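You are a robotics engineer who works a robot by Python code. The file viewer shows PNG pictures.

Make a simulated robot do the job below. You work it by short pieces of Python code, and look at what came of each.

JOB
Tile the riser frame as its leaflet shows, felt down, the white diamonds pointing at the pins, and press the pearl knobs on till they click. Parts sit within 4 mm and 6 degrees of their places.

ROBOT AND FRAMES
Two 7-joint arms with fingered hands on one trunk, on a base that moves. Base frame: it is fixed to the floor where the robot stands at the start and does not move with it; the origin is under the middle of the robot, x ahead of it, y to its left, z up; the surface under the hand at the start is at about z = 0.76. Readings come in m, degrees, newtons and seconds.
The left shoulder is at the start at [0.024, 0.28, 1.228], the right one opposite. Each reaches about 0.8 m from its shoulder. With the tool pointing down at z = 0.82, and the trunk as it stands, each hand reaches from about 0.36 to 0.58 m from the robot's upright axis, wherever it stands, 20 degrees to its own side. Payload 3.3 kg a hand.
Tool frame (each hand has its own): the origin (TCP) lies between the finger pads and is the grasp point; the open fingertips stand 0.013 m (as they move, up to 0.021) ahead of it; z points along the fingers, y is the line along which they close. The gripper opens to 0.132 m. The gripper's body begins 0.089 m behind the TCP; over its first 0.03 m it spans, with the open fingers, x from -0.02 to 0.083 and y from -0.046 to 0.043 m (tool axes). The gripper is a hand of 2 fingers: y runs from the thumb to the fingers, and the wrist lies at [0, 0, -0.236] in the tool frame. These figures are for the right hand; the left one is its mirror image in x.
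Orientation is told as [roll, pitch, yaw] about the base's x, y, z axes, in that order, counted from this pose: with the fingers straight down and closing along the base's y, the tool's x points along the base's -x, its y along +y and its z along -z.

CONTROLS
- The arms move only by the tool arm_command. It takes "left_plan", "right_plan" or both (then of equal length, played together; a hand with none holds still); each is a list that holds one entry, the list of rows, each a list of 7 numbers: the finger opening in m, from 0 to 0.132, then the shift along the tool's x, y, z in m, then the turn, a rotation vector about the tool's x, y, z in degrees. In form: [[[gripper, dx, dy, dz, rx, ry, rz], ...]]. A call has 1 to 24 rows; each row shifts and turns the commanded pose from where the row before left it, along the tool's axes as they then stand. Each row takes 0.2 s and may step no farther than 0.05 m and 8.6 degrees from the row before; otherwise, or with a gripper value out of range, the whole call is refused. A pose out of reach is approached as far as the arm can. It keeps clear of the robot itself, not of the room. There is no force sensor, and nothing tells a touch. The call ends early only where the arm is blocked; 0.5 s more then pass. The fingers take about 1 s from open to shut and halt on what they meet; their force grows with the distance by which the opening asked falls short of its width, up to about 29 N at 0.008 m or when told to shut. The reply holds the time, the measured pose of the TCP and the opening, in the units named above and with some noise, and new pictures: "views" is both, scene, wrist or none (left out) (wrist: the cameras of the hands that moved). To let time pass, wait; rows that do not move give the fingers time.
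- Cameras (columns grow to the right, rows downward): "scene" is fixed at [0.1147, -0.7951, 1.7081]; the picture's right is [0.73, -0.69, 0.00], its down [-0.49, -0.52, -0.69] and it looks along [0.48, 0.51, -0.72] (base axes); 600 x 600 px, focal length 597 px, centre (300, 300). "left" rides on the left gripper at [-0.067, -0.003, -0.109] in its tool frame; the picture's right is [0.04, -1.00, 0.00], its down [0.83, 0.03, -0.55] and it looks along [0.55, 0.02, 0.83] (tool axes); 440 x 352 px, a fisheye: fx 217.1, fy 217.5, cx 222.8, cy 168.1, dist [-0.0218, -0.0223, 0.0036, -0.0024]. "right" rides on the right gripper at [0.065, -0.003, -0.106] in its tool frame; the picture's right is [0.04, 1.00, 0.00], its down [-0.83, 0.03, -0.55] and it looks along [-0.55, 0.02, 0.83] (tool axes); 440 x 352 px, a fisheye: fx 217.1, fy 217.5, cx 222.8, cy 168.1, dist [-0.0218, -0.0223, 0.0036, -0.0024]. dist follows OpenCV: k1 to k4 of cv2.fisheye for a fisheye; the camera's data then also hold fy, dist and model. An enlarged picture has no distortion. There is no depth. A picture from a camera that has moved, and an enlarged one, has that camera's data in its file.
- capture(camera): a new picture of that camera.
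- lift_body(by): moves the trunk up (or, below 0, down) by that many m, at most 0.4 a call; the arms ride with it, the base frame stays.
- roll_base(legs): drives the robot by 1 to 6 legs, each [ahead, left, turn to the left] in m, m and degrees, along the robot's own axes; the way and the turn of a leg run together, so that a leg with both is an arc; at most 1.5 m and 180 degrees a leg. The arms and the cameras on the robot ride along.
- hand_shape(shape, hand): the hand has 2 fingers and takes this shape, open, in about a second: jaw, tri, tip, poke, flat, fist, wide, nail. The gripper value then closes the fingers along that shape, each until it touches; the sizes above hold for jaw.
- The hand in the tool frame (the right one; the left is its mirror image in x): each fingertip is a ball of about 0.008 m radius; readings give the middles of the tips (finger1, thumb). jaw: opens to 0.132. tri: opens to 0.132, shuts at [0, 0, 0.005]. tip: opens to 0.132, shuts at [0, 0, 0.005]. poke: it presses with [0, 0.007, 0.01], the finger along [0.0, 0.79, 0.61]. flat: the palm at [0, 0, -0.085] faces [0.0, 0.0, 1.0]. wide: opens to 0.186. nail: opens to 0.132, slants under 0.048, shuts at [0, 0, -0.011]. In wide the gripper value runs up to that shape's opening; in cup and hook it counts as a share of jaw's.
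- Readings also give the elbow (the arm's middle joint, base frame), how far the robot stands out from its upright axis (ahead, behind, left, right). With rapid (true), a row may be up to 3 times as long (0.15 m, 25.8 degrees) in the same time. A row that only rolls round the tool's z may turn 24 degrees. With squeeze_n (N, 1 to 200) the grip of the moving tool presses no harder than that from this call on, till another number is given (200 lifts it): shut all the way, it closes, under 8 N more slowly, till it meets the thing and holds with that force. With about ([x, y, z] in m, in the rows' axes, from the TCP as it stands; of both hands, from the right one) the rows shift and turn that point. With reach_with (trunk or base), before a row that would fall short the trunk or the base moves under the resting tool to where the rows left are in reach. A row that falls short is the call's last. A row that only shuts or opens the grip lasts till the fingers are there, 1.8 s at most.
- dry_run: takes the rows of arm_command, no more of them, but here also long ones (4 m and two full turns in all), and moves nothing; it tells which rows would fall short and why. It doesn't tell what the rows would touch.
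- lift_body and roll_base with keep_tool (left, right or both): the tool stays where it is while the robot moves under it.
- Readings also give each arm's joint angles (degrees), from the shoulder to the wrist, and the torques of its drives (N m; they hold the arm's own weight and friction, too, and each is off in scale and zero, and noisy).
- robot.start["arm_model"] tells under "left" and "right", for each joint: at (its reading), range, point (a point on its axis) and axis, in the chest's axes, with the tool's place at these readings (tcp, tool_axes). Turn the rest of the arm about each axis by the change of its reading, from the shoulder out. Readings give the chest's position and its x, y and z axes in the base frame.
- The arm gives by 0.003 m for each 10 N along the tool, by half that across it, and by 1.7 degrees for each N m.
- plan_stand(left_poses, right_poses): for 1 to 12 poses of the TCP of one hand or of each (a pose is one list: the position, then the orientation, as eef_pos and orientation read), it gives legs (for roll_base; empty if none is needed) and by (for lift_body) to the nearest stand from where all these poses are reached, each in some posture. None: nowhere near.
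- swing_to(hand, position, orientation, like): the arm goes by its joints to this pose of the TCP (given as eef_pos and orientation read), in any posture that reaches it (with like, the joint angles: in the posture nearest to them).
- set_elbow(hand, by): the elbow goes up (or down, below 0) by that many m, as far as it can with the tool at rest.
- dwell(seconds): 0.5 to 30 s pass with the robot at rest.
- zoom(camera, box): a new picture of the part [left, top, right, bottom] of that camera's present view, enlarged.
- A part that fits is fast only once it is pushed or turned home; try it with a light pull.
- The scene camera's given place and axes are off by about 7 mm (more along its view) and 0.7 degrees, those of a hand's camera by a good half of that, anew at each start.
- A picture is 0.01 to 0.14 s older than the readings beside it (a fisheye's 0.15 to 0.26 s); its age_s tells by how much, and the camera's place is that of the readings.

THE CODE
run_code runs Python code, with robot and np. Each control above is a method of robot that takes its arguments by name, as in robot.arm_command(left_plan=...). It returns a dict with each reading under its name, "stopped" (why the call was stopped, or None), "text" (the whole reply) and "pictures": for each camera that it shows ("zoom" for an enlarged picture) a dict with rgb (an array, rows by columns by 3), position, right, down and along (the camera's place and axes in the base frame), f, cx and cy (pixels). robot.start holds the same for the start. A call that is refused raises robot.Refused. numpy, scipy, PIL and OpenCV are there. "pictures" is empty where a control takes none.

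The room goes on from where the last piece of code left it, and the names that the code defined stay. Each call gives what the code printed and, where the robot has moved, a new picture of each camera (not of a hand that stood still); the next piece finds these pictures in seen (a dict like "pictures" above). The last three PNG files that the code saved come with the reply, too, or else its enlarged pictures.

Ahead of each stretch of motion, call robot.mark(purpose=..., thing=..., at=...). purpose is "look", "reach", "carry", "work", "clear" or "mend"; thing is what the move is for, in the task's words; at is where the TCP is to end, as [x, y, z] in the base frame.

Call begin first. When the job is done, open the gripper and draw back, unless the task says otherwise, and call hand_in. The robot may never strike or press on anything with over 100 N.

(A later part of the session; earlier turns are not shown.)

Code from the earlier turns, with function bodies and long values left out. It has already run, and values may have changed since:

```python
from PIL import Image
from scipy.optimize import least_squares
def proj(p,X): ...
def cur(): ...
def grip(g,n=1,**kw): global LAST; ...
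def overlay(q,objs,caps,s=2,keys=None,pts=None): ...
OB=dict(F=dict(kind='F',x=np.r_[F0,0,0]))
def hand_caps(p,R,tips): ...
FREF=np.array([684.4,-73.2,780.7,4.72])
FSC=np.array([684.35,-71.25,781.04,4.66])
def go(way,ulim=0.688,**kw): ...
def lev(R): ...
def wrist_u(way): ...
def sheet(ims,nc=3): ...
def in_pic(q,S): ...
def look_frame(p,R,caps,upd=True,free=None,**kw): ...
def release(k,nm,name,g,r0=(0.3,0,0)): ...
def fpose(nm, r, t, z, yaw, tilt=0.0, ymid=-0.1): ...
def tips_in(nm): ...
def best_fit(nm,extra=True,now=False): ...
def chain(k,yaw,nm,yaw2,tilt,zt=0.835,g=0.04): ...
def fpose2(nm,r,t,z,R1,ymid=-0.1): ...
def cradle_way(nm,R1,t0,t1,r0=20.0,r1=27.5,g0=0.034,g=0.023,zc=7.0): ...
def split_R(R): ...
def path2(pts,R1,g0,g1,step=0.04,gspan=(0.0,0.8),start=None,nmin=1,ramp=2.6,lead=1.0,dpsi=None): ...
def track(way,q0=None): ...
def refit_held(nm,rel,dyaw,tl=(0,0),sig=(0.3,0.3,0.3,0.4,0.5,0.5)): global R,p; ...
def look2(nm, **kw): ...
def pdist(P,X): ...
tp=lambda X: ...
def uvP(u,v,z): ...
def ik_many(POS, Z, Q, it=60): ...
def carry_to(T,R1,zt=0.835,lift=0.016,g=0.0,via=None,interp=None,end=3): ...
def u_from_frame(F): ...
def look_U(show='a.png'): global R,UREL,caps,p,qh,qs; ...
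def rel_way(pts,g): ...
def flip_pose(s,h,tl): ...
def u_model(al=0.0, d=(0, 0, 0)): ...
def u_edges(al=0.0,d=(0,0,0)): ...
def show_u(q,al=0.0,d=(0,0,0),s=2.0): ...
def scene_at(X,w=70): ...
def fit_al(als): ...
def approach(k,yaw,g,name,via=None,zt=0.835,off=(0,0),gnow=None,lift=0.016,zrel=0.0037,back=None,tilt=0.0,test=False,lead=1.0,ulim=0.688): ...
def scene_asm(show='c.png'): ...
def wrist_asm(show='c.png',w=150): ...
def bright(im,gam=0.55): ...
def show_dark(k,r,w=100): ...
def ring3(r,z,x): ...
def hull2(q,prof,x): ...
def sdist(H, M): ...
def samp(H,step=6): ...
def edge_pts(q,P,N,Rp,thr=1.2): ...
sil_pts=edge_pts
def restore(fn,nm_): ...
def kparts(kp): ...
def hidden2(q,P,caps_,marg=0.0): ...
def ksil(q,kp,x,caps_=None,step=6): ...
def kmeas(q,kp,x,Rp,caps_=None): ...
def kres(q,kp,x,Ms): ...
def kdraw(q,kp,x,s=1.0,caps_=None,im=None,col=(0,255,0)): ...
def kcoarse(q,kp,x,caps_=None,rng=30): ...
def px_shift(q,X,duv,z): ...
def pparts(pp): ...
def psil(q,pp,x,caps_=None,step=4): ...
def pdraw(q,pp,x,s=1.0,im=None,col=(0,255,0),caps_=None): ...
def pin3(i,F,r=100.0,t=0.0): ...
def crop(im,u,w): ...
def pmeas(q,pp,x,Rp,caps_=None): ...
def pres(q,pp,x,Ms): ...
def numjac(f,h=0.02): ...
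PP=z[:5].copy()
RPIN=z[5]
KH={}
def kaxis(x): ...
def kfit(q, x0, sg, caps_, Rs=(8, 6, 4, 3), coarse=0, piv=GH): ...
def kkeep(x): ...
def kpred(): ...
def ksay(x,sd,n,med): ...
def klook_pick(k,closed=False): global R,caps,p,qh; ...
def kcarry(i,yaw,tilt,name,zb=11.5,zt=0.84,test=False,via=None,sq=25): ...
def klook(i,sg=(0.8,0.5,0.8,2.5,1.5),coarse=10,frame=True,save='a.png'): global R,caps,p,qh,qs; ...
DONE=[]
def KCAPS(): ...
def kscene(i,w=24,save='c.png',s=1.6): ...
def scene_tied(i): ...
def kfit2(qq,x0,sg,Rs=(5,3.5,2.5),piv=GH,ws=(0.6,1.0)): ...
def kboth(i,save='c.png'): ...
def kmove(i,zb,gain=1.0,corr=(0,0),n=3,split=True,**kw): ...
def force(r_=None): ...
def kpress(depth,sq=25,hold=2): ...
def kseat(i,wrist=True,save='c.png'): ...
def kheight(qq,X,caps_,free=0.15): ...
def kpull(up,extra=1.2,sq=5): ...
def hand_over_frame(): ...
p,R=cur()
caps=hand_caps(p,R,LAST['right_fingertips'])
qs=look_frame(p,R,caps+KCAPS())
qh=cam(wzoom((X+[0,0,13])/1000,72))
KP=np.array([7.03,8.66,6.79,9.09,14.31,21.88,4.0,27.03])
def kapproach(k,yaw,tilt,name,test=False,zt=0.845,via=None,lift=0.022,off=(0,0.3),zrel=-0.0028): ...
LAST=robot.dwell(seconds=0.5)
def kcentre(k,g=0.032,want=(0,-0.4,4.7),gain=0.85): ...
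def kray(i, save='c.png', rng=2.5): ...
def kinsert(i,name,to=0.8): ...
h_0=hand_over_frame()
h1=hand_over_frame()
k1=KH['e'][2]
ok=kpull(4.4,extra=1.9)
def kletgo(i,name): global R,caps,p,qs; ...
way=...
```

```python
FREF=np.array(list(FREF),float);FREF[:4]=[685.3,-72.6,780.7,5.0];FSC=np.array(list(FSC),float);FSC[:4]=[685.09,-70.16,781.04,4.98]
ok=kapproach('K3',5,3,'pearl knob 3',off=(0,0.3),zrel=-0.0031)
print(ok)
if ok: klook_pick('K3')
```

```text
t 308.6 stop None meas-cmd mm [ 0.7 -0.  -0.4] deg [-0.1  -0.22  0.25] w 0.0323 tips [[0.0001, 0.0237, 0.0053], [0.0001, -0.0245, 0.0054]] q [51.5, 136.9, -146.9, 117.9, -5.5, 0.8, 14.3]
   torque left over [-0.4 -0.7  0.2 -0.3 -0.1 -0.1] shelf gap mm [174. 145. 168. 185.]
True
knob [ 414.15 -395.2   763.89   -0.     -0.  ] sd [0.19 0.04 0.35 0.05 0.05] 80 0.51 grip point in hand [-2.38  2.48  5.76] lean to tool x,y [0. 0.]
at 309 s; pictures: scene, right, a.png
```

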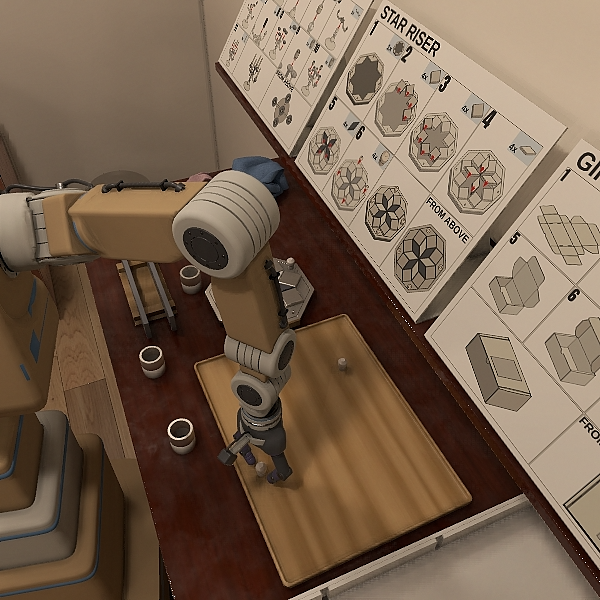

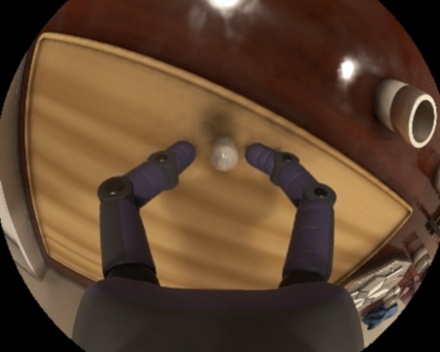

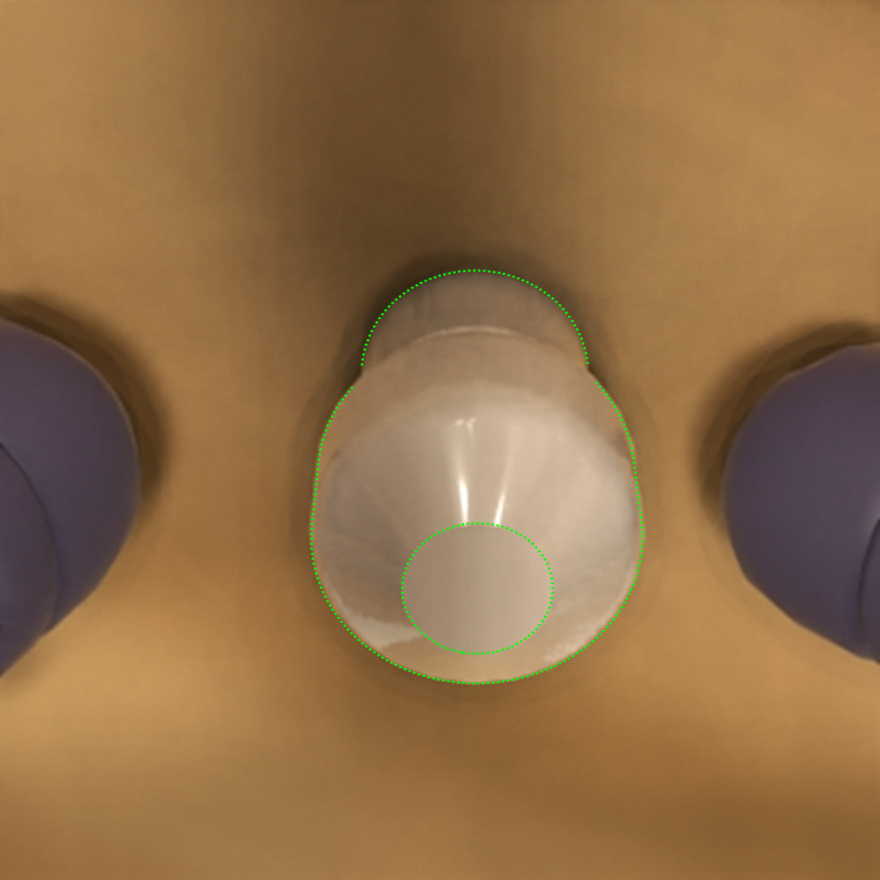

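```python
kcentre('K3',want=(-0.5,-0.3,4.9),gain=0.9)
d=KH['rel']-[-0.5,-0.3,4.9]
if (np.abs(d)<[1.0,0.9,1.3]).all():
    rel_open=KH['rel'].copy();grip(0.0,squeeze_n=6);klook_pick('K3',closed=True)
    way=kcarry(2,5,3,'pearl knob 3 to its pin',test=True,zb=12.0,zt=0.84)
```

```text
t 309.5 stop None meas-cmd mm [-0.4 -0.5 -2.8] deg [-0.12 -0.05  0.22] w 0.0323 tips [[0.0001, 0.0237, 0.0053], [0.0001, -0.0245, 0.0054]] q [51.6, 136.5, -146.5, 118.0, -5.7, 0.4, 14.8]
   torque left over [ 0.   0.1 -0.1 -0.3 -0.  -0. ] shelf gap mm [172. 143. 166. 183.]
knob [ 412.42 -395.71  761.97   -0.01    0.01] sd [0.16 0.03 0.31 0.05 0.05] 90 0.45 grip point in hand [0.18 0.05 4.32] lean to tool x,y [-0.01  0.  ]
grip t 310.9 None w 0.0145 [[0.0004, 0.015, 0.0048], [-0.0006, -0.015, 0.0043]]
knob [ 412.25 -395.98  762.07    0.43    0.56] sd [0.2  0.04 0.37 0.19 0.23] 76 0.25 grip point in hand [-0.01 -0.38  4.22] lean to tool x,y [-0.52 -0.48]
18 0.591 every row is in reach
least shelf gaps [104.  80.  80.  49.] at rows [12 15 15 15] end [ 17.8  96.2 -39.2 122.1 -68.   -3.8  80.2] [106.  80.  80.  49.]
[[0.413, -0.395, 0.796], [0.413, -0.395, 0.808], [0.417, -0.388, 0.819], [0.429, -0.366, 0.833], [0.449, -0.331, 0.837], [0.468, -0.295, 0.839], [0.488, -0.26, 0.84], [0.507, -0.224, 0.84], [0.527, -0.189, 0.84], [0.547, -0.154, 0.84], [0.566, -0.118, 0.839], [0.58, -0.092, 0.836], [0.587, -0.081, 0.832], [0.587, -0.081, 0.824], [0.587, -0.081, 0.819], [0.587, -0.081, 0.817], [0.587, -0.081, 0.817], [0.587, -0.081, 0.817]]
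at 311 s; pictures: scene, right, a.png, b.png
```

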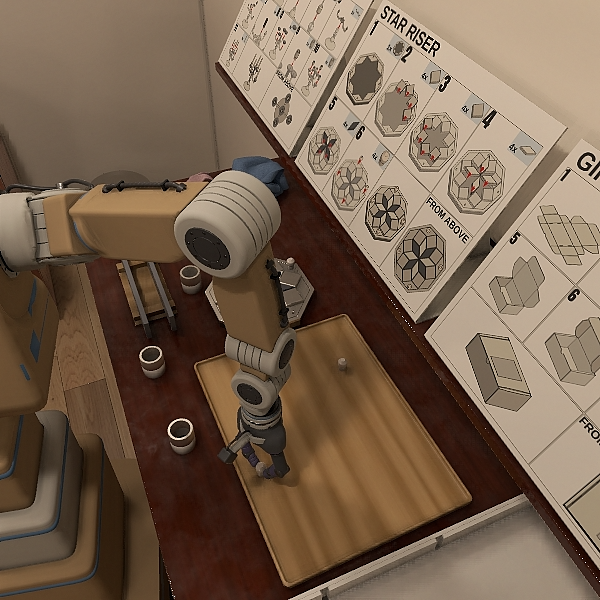

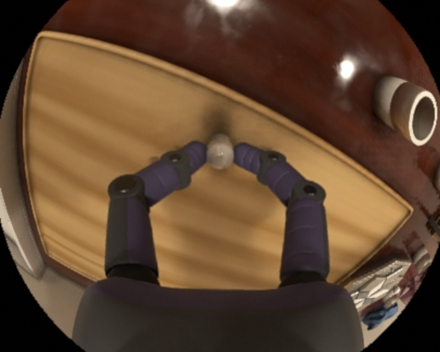

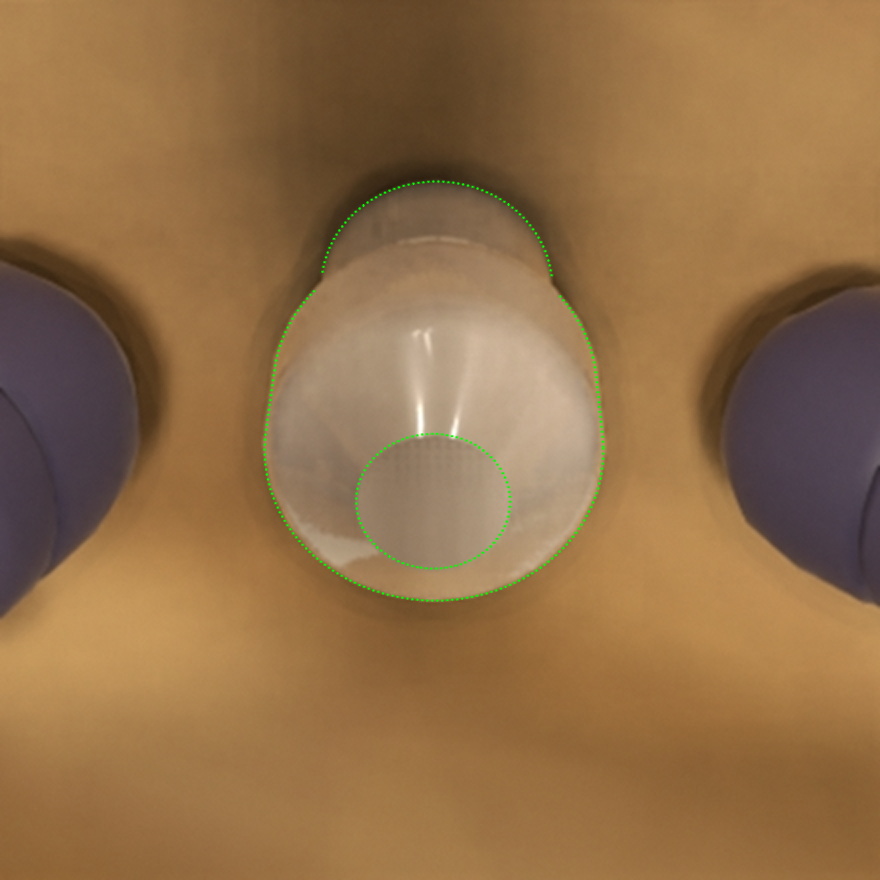

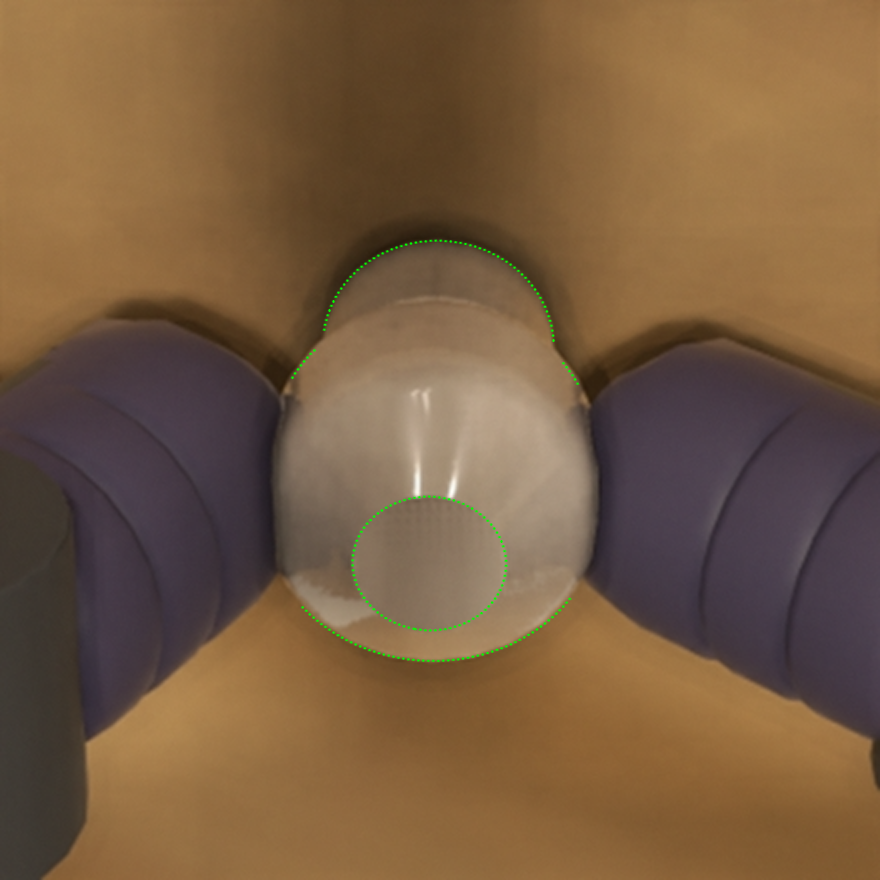

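```python
ok=kcarry(2,5,3,'pearl knob 3 to its pin',zb=12.0,zt=0.84,sq=6)
print(ok)
if ok:
    klook(2,sg=(0.6,0.5,0.6,2.5,1.5));kray(2);Image.fromarray(sheet([overlay(q,OB,caps+KCAPS(),1.0) for q in qs[:6]])).save('b.png')
```

```text
t 314.7 stop None meas-cmd mm [0.6 1.8 0.2] deg [-0.01 -0.15  0.24] w 0.013 tips [[0.0005, 0.0135, 0.0058], [-0.0003, -0.0155, 0.0053]] q [3.2, 100.7, -29.2, 124.1, -61.5, -3.1, 81.8]
   torque left over [ 0.6 -0.3  0.5  0.1 -0.1 -0.1] shelf gap mm [109.  85.  84.  53.]
True
frame [685.58 -71.22 781.82   4.85  -0.06  -0.11] sd [0.11 0.11 0.17 0.12 0.12 0.12] 280 0.27 6
   S1[ 0.75 -0.3  -0.13] S3[ 0.59 -1.08  0.1 ] S4[ 0.67  0.35 -0.15] S8[0.6  0.08 0.27] W4[ 0.28  0.29 -0.42] W2[ 1.1  -1.19 -0.48] W3[1.19 0.25 0.83] D4[ 0.67 -0.07  0.56] D2[-0.07 -0.94  0.63] D3[-0.92  1.26 -0.02]
knob [586.62 -79.32 792.67   0.6    0.42] sd [0.23 0.05 0.43 0.23 0.28] 59 0.17 grip point in hand [ 0.36 -0.38  4.43] lean to tool x,y [-0.37 -0.63]
bottom minus pin (tool x,y) 0.10 0.30   over frame top 10.45
scene frame [685.13 -70.27 781.04   5.04] 53 0.11 usual [685.09 -70.16 781.04   4.98]
along the ray -1.9 (70 pts, peak 1.69 of mean 1.42): bottom minus pin (tool x,y) 0.94 0.29  over frame top 12.16 in hand [ 1.2  -0.4   2.72]
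at 315 s; pictures: scene, right, a.png, c.png, b.png
```

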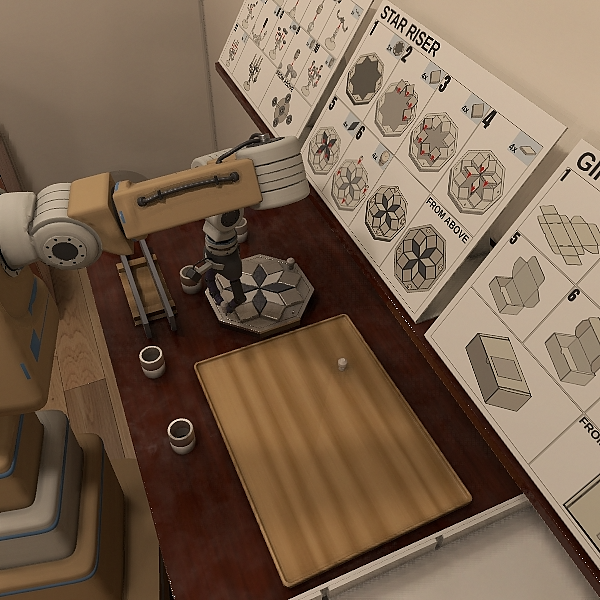

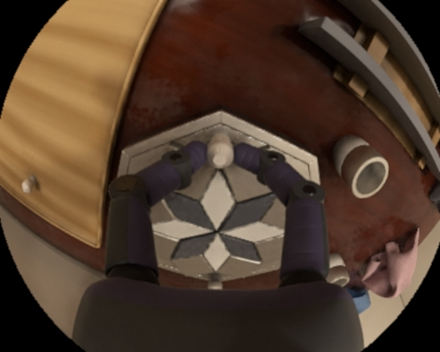

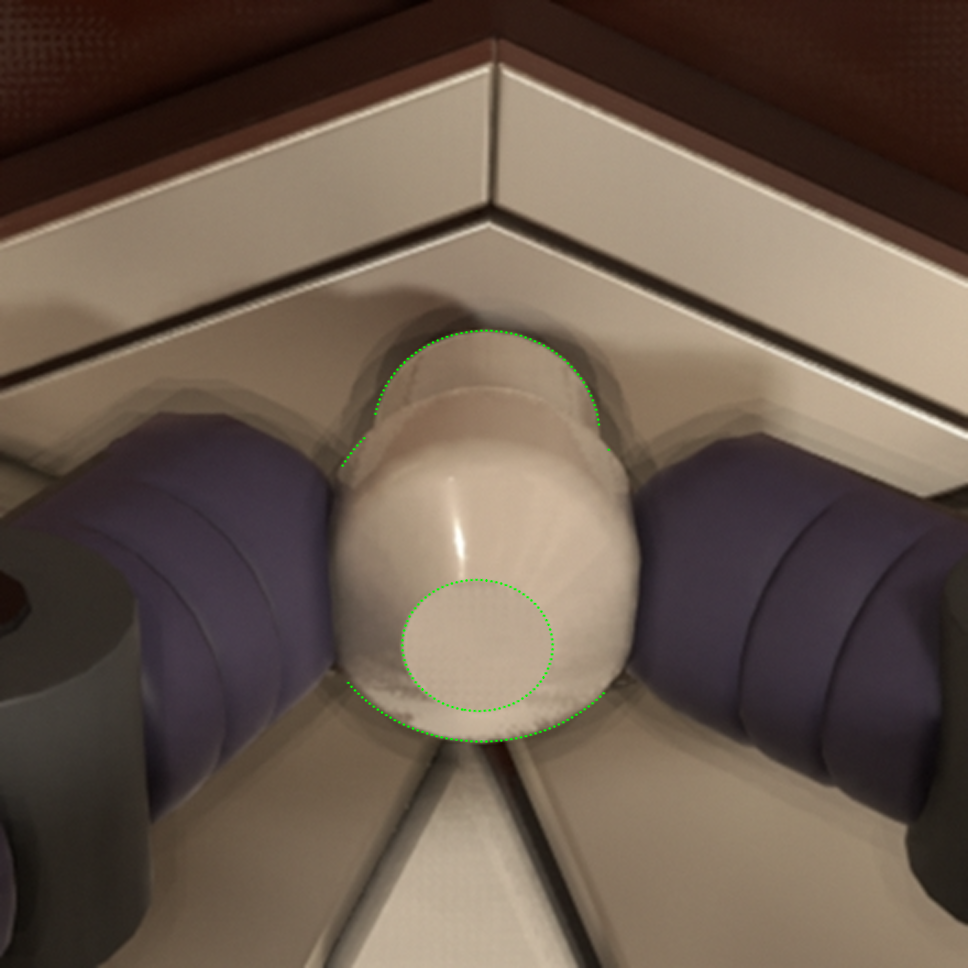

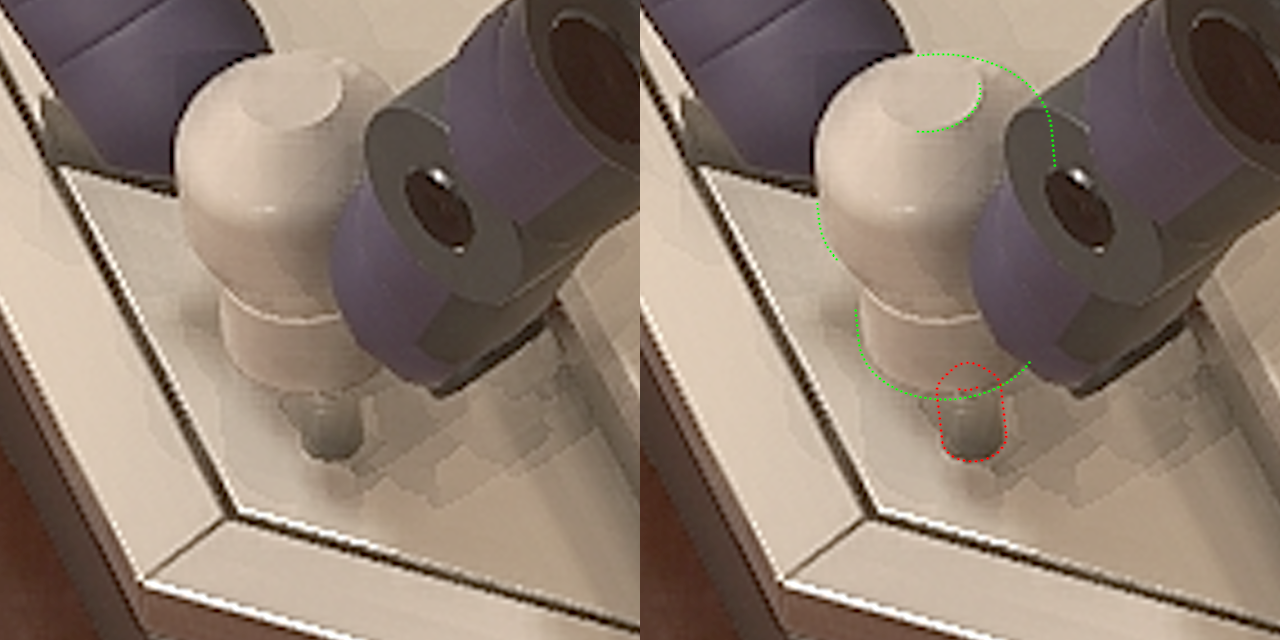

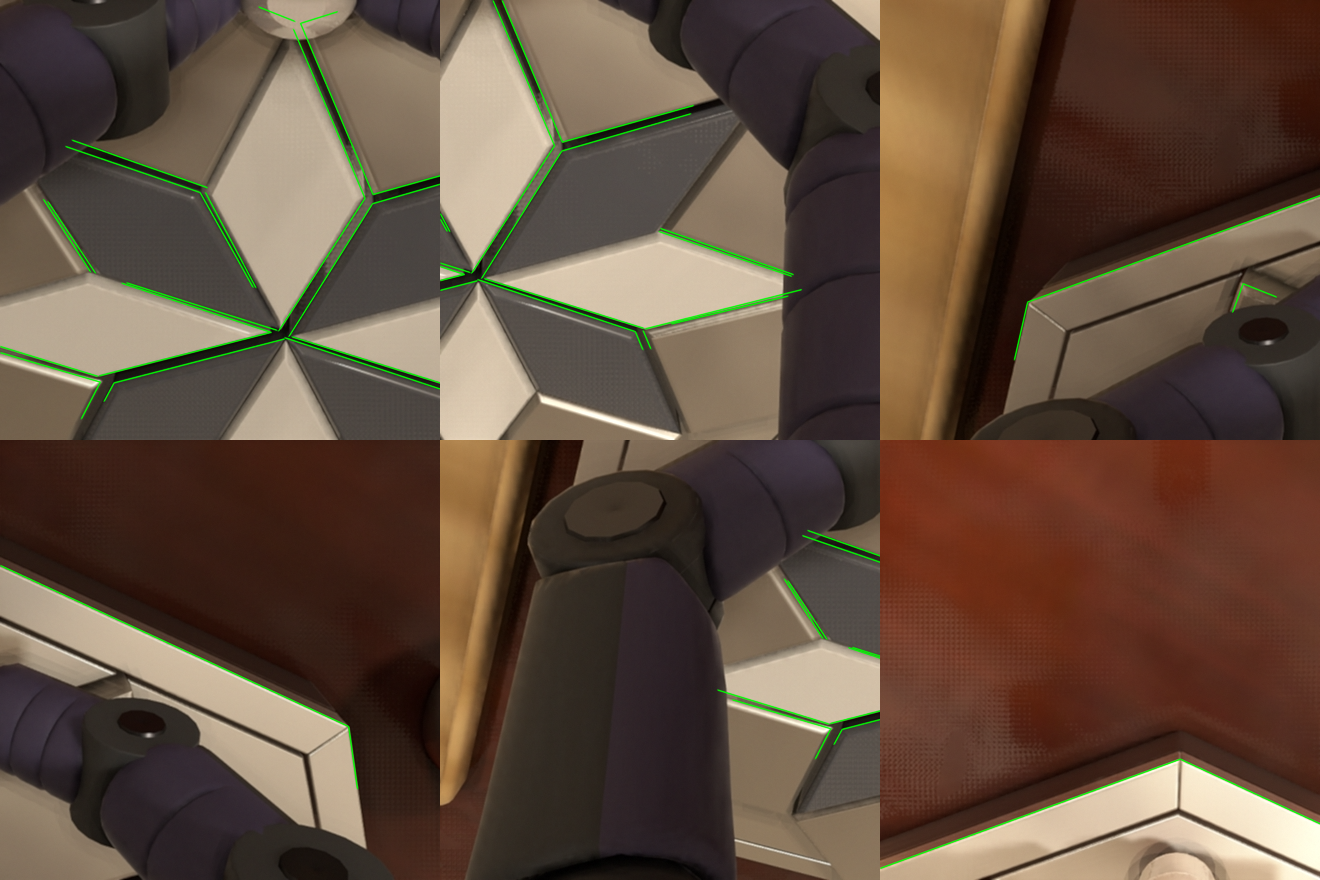

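```python
print(LAST['t'],cur()[0],DONE)
q,X=scene_tied(2)
x0=np.array([586.62,-79.32,792.67,0.6,0.42])
# scene camera alone: how far the knob lies across its view, relative to the pin
cs=[(a,b,r*0.9) for a,b,r in caps]
d=kcoarse(q,KP,x0,cs,rng=6);xs=x0.copy();xs[:3]+=(q['right']*d[0]+q['down']*d[1])*((X/1000-q['position'])@q['along'])/q['f']*1000
z=np.zeros(2);tox=lambda z:np.r_[xs[:3]+q['right']*z[0]+q['down']*z[1],xs[3:]]
for Rp in (2.5,2,1.5):
    S=ksil(q,KP,tox(z),cs,step=2.5);Ms=[sil_pts(q,P,N,Rp) if len(P) else np.zeros((0,2)) for P,N in S]
    f=lambda z:np.r_[kres(q,KP,tox(z),Ms),z/3];z=least_squares(f,z,loss='cauchy',f_scale=0.4,jac=numjac(f)).x
xs=tox(z);dd=xs[:3]-x0[:3];print('scene minus hand camera: right %.2f down %.2f'%(dd@q['right'],dd@q['down']),len(f(z)),np.median(abs(f(z))).round(2))
c=x0[:3]+[0,0,12];dr=c-np.array(qh['position'])*1000;dr/=np.linalg.norm(dr);print('1 mm along the hand ray shows as',round(dr@q['right'],2),round(dr@q['down'],2))
u=proj(q,(X+[0,0,14])/1000);ims=[]
for x_ in (x0,xs):
    im=kdraw(q,KP,x_,4.5,None);im=pdraw(q,PP,X,4.5,im=im,col=(255,0,0));ims.append(bright(crop(im,u*4.5,640),0.7))
Image.fromarray(np.hstack(ims)).save('c.png')
im=overlay(qh,OB,caps,2.2);im=pdraw(qh,PP,X,2.2,im=im,col=(255,0,0));Image.fromarray(im).save('a.png')
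```

```text
314.7 [ 0.5873 -0.0791  0.8168] [1, 0]
scene frame [685.13 -70.28 781.04   5.04] 53 0.11 usual [685.09 -70.16 781.04   4.98]
scene minus hand camera: right 1.31 down 1.70 10 0.78
1 mm along the hand ray shows as 0.28 0.39
at 315 s; pictures: c.png, a.png
```

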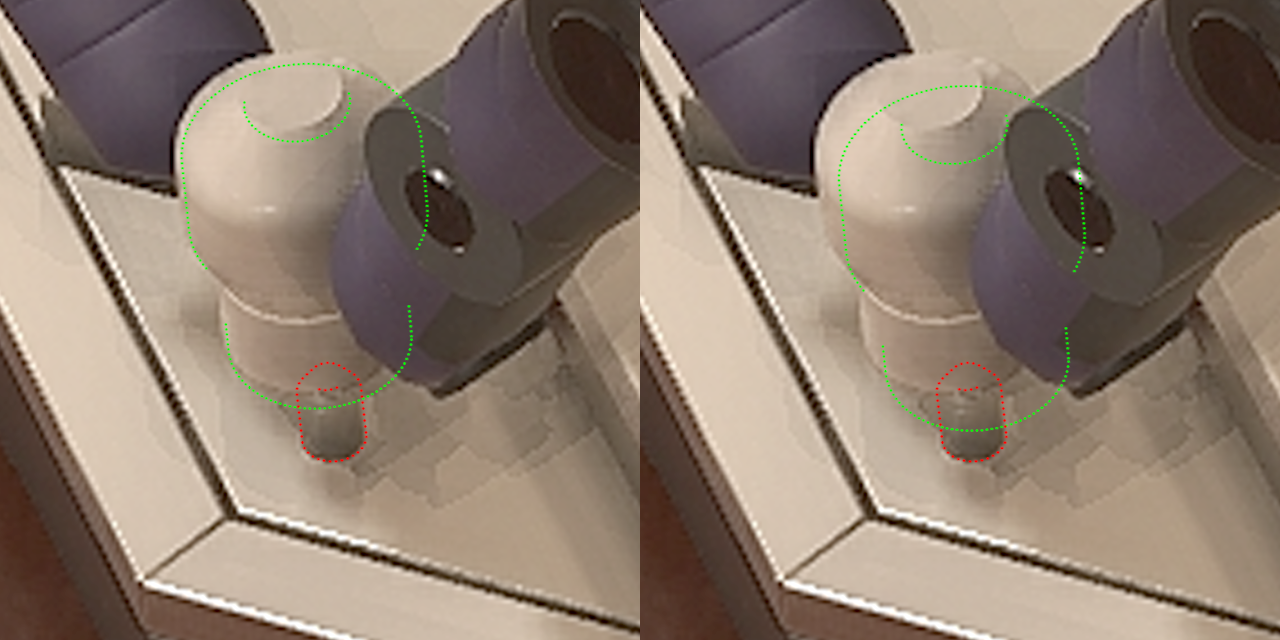

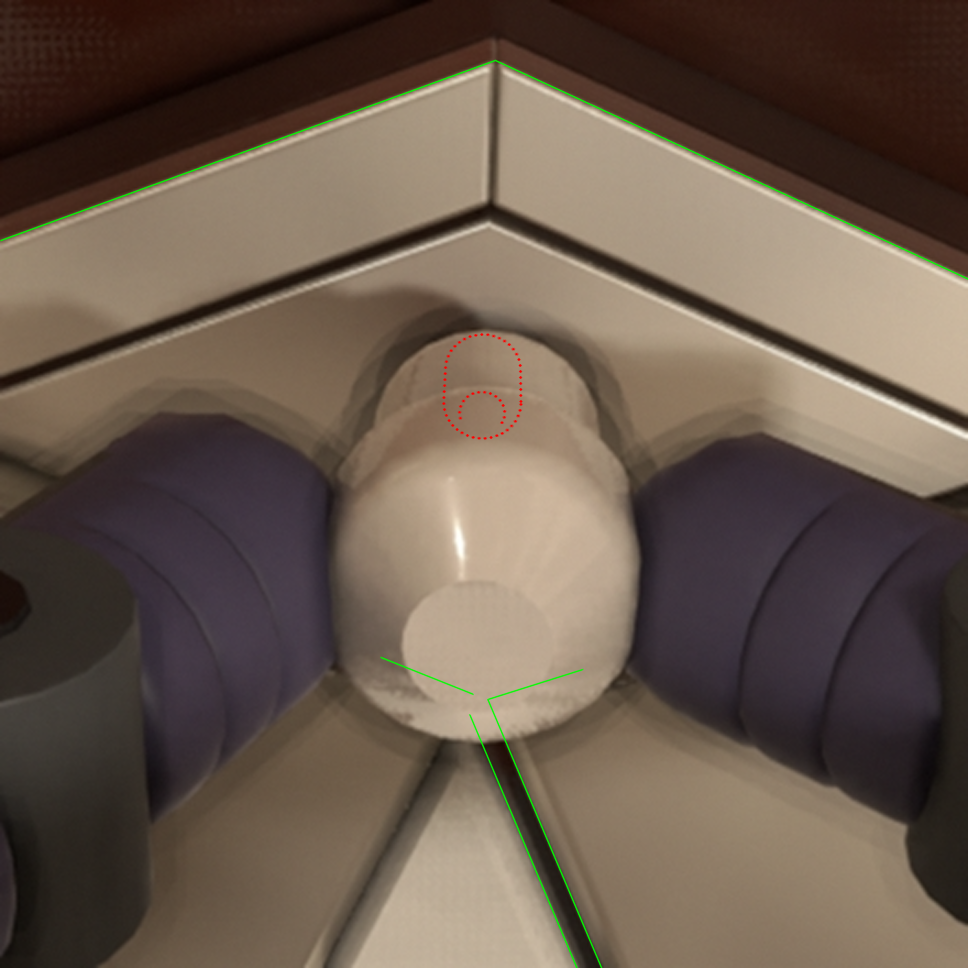

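```python
e_keep=KH['e'].copy();print((lev(R).T@e_keep).round(2));kkeep(x0);KH['e']=e_keep
robot.mark(purpose='carry',thing='pearl knob 3 to its pin',at=[0.588,-0.0794,0.8135])
ok=kmove(2,8.8,gain=0.8,n=4)
if ok:
    klook(2,sg=(0.6,0.5,0.6,2.5,1.5));x_w=KH['x'].copy();kray(2,rng=3.0)
```

```text
[  0.94   0.29 -12.75]
t 315.8 stop None meas-cmd mm [-1.2 -0.5 -0.3] deg [-0.12 -0.12  0.21] w 0.0129 tips [[0.0002, 0.0153, 0.0047], [-0.0003, -0.0155, 0.0053]] q [3.0, 100.2, -29.3, 123.6, -61.5, -3.6, 81.4]
   torque left over [ 0.1  0.8  0.1  0.   0.  -0. ] shelf gap mm [109.  83.  83.  52.]
frame [684.33 -73.33 780.99   4.88  -0.1   -0.12] sd [0.1  0.1  0.16 0.12 0.11 0.12] 356 0.23 6
   S1[ 0.76 -0.31 -0.13] S3[ 0.64 -0.99  0.11] S2[ 0.5  -0.86 -0.26] S4[ 0.59  0.43 -0.16] S8[0.59 0.17 0.26] W4[ 0.38  0.32 -0.42] W2[ 1.1  -1.15 -0.41] W3[1.17 0.28 0.87] D1[-0.37 -0.26 -0.42] D4[0.64 0.03 0.39] D2[-0.12 -0.95  0.73] D3[-0.89  1.18 -0.07]
knob [585.8  -81.   788.79  -0.51   0.29] sd [0.22 0.05 0.39 0.23 0.32] 61 0.15 grip point in hand [0.35 0.06 4.57] lean to tool x,y [-0.33  0.49]
bottom minus pin (tool x,y) -0.37 0.73   over frame top 7.42
scene frame [685.13 -70.29 781.04   5.04] 50 0.12 usual [685.09 -70.16 781.04   4.98]
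along the ray -0.9 (76 pts, peak 1.83 of mean 1.40): bottom minus pin (tool x,y) 0.03 0.73  over frame top 8.22 in hand [0.74 0.05 3.76]
at 316 s; pictures: scene, right, a.png, c.png
```

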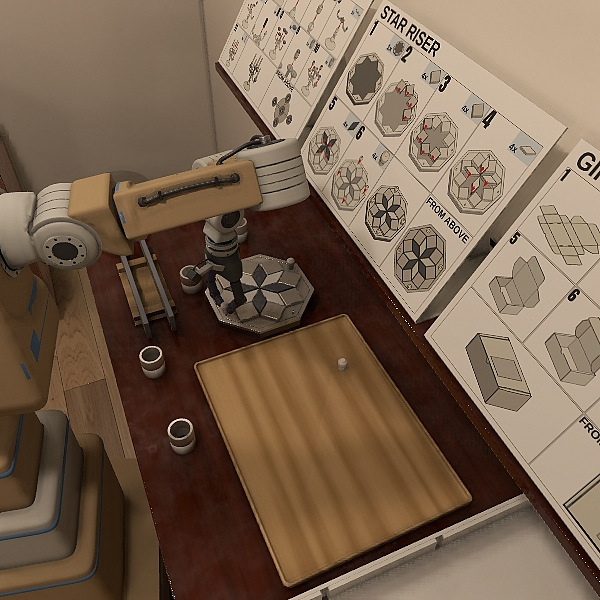

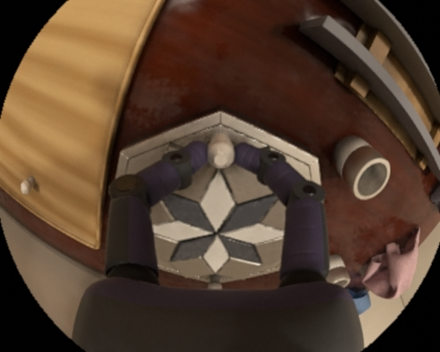

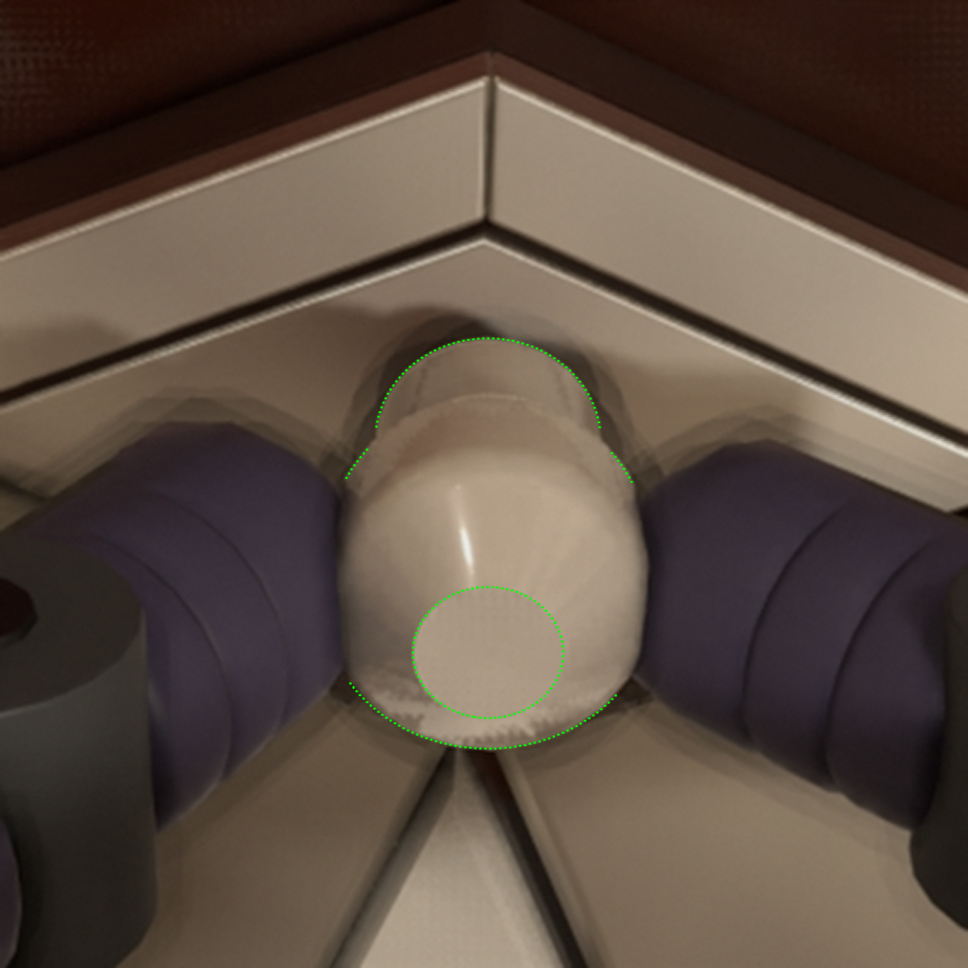

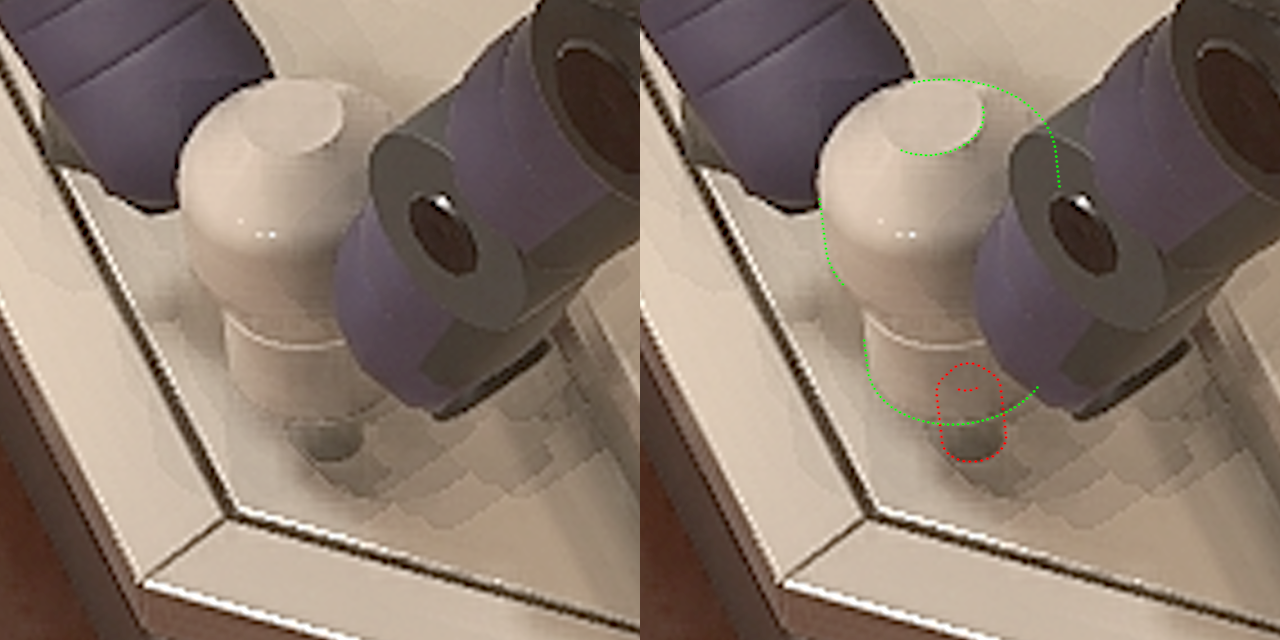

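```python
e_keep=KH['e'].copy();kkeep(x_w);KH['e']=e_keep*[1.3,1.3,1]
h_0=hand_over_frame()
ok=kinsert(2,'pearl knob 3')
klook(2,sg=(0.6,0.5,1.0,4,2));x_w=KH['x'].copy();kray(2,save='b.png',rng=3.0);print('hand sank',round(h_0-hand_over_frame(),2),'force',force())
if ok and KH['e'][2]-PP[1]<2.8 and np.abs(KH['x'][3:]).max()<4:
    kkeep(x_w);h_1=hand_over_frame();KH['pushed']=0
    ok=kpress(6.0,hold=3);print(ok,'force the hand exerts',force())
    klook(2,sg=(0.8,0.8,1.5,3,2));x_w=KH['x'].copy();print('hand sank',round(h_1-hand_over_frame(),2))
    q,X,x=kseat(2);kheight([q],X,caps)
```

```text
t 317.3 stop None meas-cmd mm [1.  0.5 0.4] deg [-0.08 -0.26  0.25] w 0.0129 tips [[0.0002, 0.0153, 0.0047], [-0.0003, -0.0155, 0.0053]] q [2.4, 99.1, -29.7, 122.7, -61.1, -4.6, 80.5]
   torque left over [ 0.   0.3  0.2 -0.1 -0.  -0.1] shelf gap mm [110.  81.  81.  51.]
frame [686.3  -71.8  781.53   5.02  -0.05  -0.13] sd [0.11 0.12 0.16 0.12 0.11 0.12] 365 0.26 7
   S1[ 0.74 -0.4  -0.13] S3[ 0.62 -0.97  0.09] S4[ 0.53  0.5  -0.14] S8[0.7  0.27 0.21] W4[1.04 0.29 0.16] W2[ 1.08 -1.01 -0.43] W3[1.23 0.11 0.88] D4[ 0.81 -0.07  0.61] D2[-0.26 -1.02  0.88]
knob [587.7  -80.64 782.26  -0.54   0.51] sd [0.26 0.05 0.45 0.25 0.36] 61 0.26 grip point in hand [0.45 0.11 4.26] lean to tool x,y [-0.55  0.49]
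bottom minus pin (tool x,y) -0.18 -0.17   over frame top 0.36
scene frame [685.13 -70.28 781.04   5.03] 53 0.13 usual [685.09 -70.16 781.04   4.98]
along the ray -0.3 (75 pts, peak 2.87 of mean 2.14): bottom minus pin (tool x,y) -0.05 -0.18  over frame top 0.62 in hand [0.59 0.11 3.99]
hand sank 7.39 force [ 0.1 -0.3  0.8]
t 319.0 stop None meas-cmd mm [-0.8 -0.2  2.8] deg [0.1  0.01 0.18] w 0.014 tips [[0.0002, 0.0153, 0.0047], [-0.0001, -0.013, 0.0027]] q [2.1, 98.9, -30.2, 122.1, -60.3, -4.8, 79.8]
   torque left over [-1.4 -1.7 -1.6 -0.3  0.1 -0.3] shelf gap mm [110.  80.  80.  52.]
True force the hand exerts [ 1.  -0.5 -9.9]
frame [684.23 -72.35 780.46   4.89   0.    -0.07] sd [0.11 0.12 0.17 0.12 0.12 0.13] 259 0.23 6
   S1[ 0.75 -0.37 -0.15] S3[ 0.6  -0.95  0.09] S2[ 0.48 -0.88 -0.24] W4[ 0.84  0.32 -0.04] W2[ 1.09 -1.15 -0.44] W3[1.21 0.34 0.88] D4[ 0.81 -0.08  0.79] D2[-0.2  -0.99  0.84]
knob [585.59 -80.59 779.97  -1.19   0.55] sd [0.32 0.06 0.56 0.26 0.35] 58 0.13 grip point in hand [0.67 1.01 3.01] lean to tool x,y [-0.66  1.14]
bottom minus pin (tool x,y) -0.21 0.20   over frame top -0.95
hand sank 2.46
scene frame [685.12 -70.29 781.04   5.04] 50 0.14 usual [685.09 -70.16 781.04   4.98]
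   off the seat [-0.02  0.01 -0.26 -1.29 -0.25] 21 0.27
at 319 s; pictures: scene, right, b.png, a.png, c.png
```

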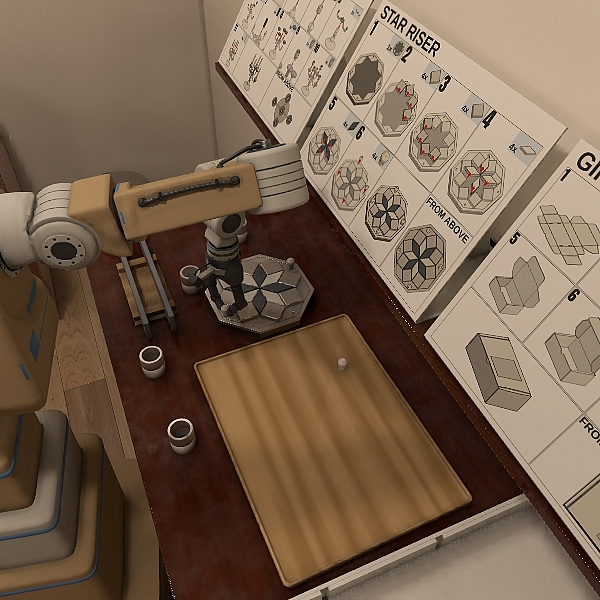

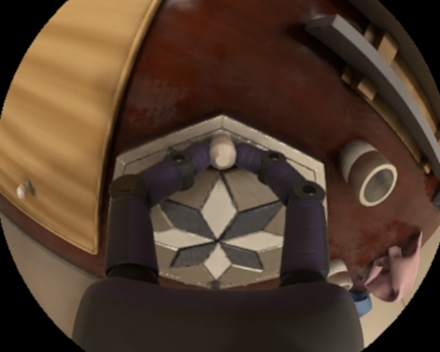

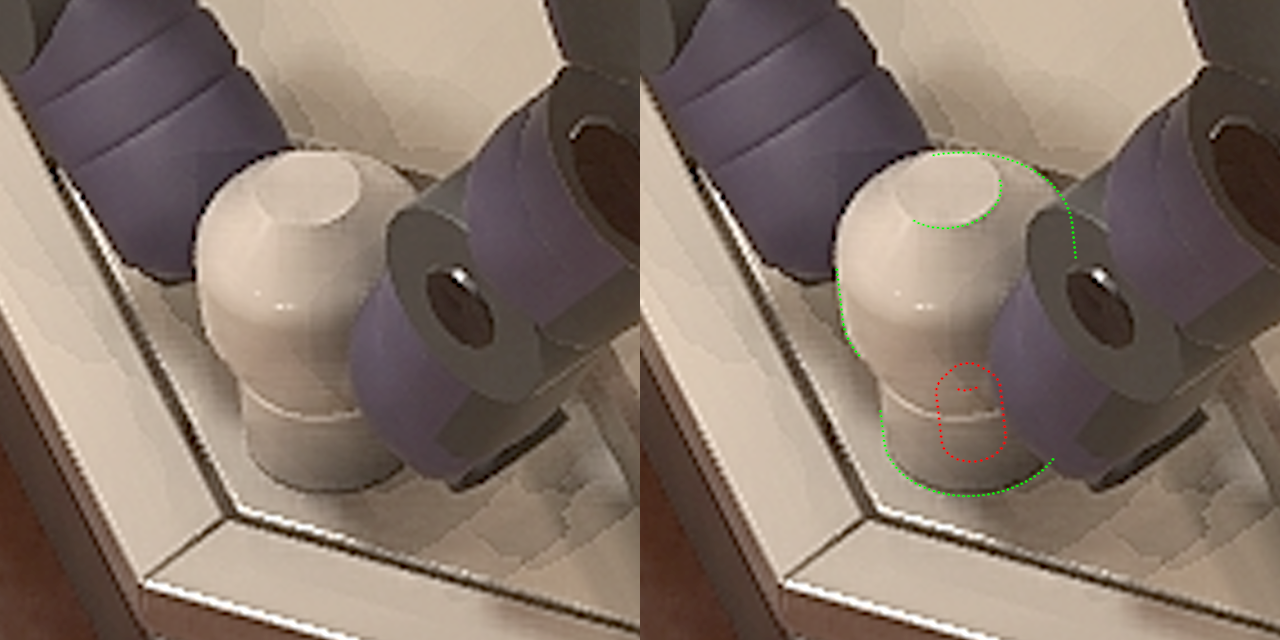

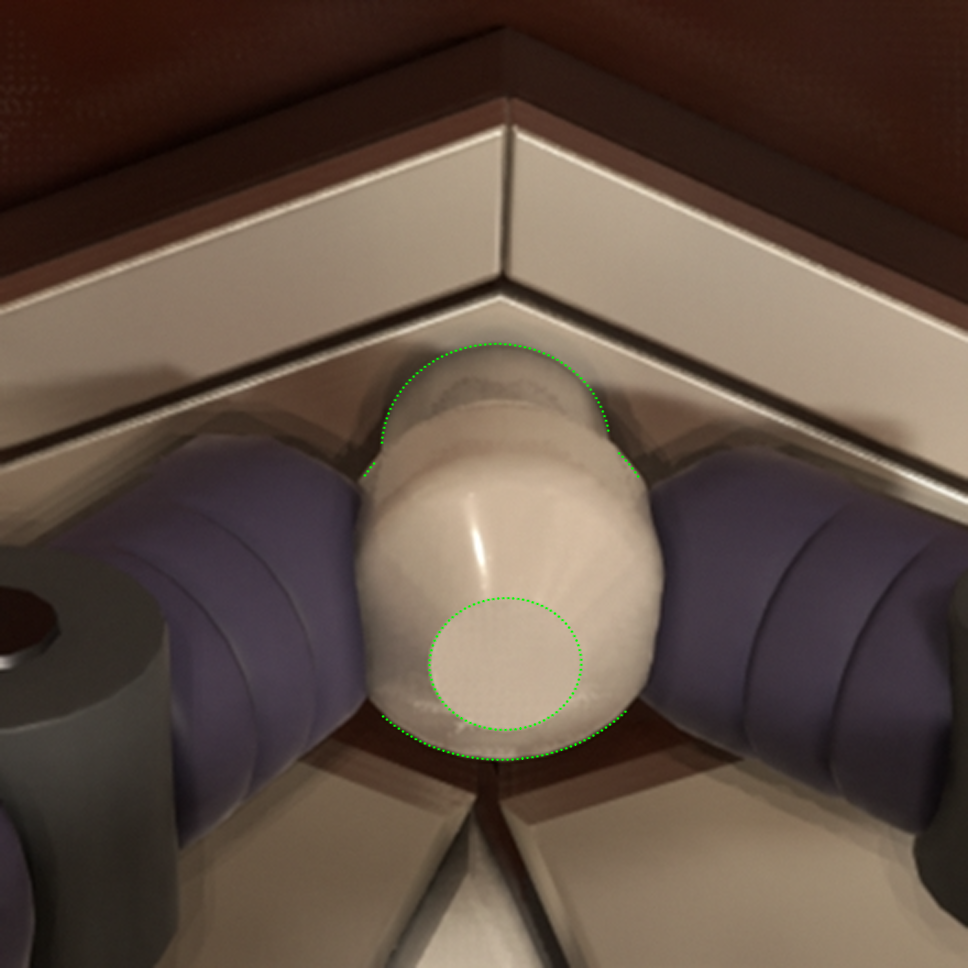

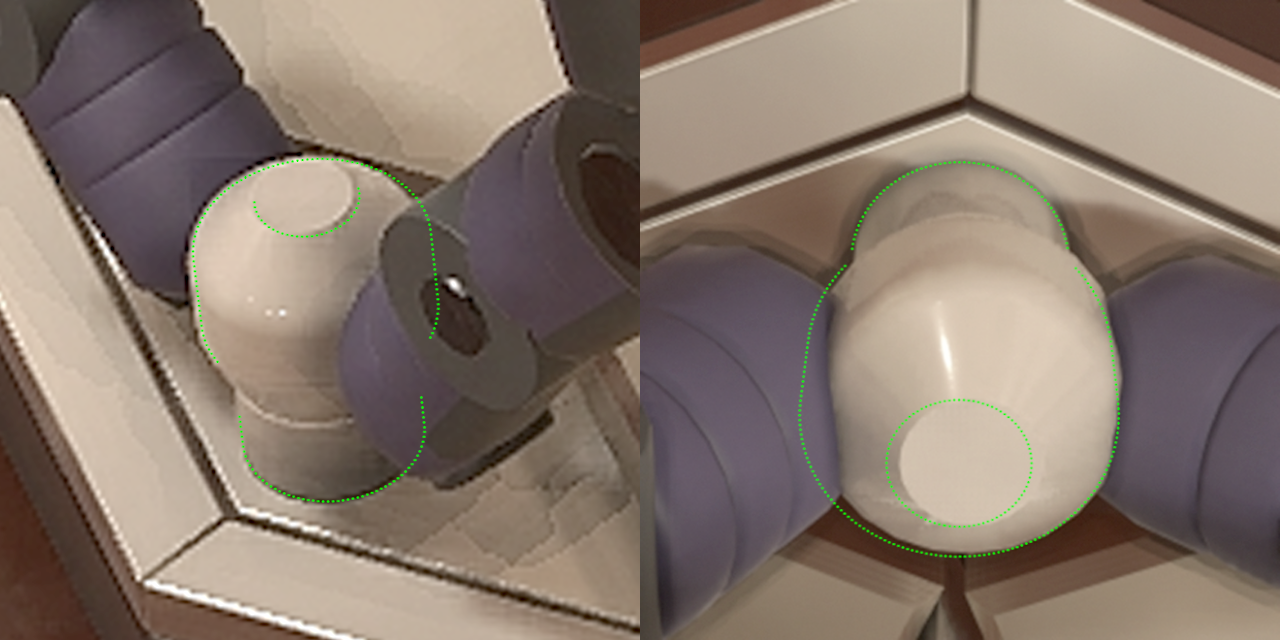

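```python
h1=hand_over_frame();k1=KH['e'][2];z_s0=kheight([q],X,caps)[0]
robot.mark(purpose='work',thing='light pull on pearl knob 3',at=[float(p[0]),float(p[1]),float(p[2]+0.002)])
ok=kpull(4.7,extra=1.9);print(ok,'force the hand exerts',force())
klook(2,sg=(0.8,0.8,1.5,3,2));print('hand rose',round(hand_over_frame()-h1,2),'knob rose',round(KH['e'][2]-k1,2))
q,X,x=kseat(2);kheight([q],X,caps);
```

```text
off the seat [-0.02  0.01 -0.26 -1.29 -0.25] 21 0.27
t 320.5 stop None meas-cmd mm [ 0.5 -1.3 -1. ] deg [-0.02 -0.14  0.14] w 0.0117 tips [[0.0001, 0.0154, 0.0061], [-0.0001, -0.0137, 0.0033]] q [2.5, 99.7, -30.4, 122.9, -60.2, -4.5, 80.4]
   torque left over [ 0.1  1.4 -0.  -0.2 -0.8  0. ] shelf gap mm [109.  79.  80.  50.]
True force the hand exerts [-2.3 -1.4  4.9]
frame [685.6  -72.73 781.21   4.93  -0.05  -0.09] sd [0.11 0.12 0.16 0.12 0.11 0.12] 254 0.25 6
   S1[ 0.69 -0.35 -0.16] S3[ 0.62 -0.96  0.08] S2[ 0.44 -0.92 -0.23] S8[0.73 0.31 0.22] W4[1.   0.39 0.1 ] W2[ 1.13 -1.03 -0.38] W3[1.21 0.13 0.89] D4[0.76 0.   0.53] D2[-0.31 -0.98  0.91]
knob [586.74 -81.08 781.09   0.09   0.24] sd [0.27 0.06 0.5  0.27 0.29] 68 0.18 grip point in hand [0.94 1.15 5.24] lean to tool x,y [-0.23 -0.11]
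bottom minus pin (tool x,y) 0.03 0.17   over frame top -0.55
hand rose 2.59 knob rose 0.4
scene frame [685.13 -70.32 781.04   5.04] 51 0.15 usual [685.09 -70.16 781.04   4.98]
   off the seat [-0.02  0.01 -0.29 -0.28 -0.17] 26 0.18
at 320 s; pictures: scene, a.png, c.png
```

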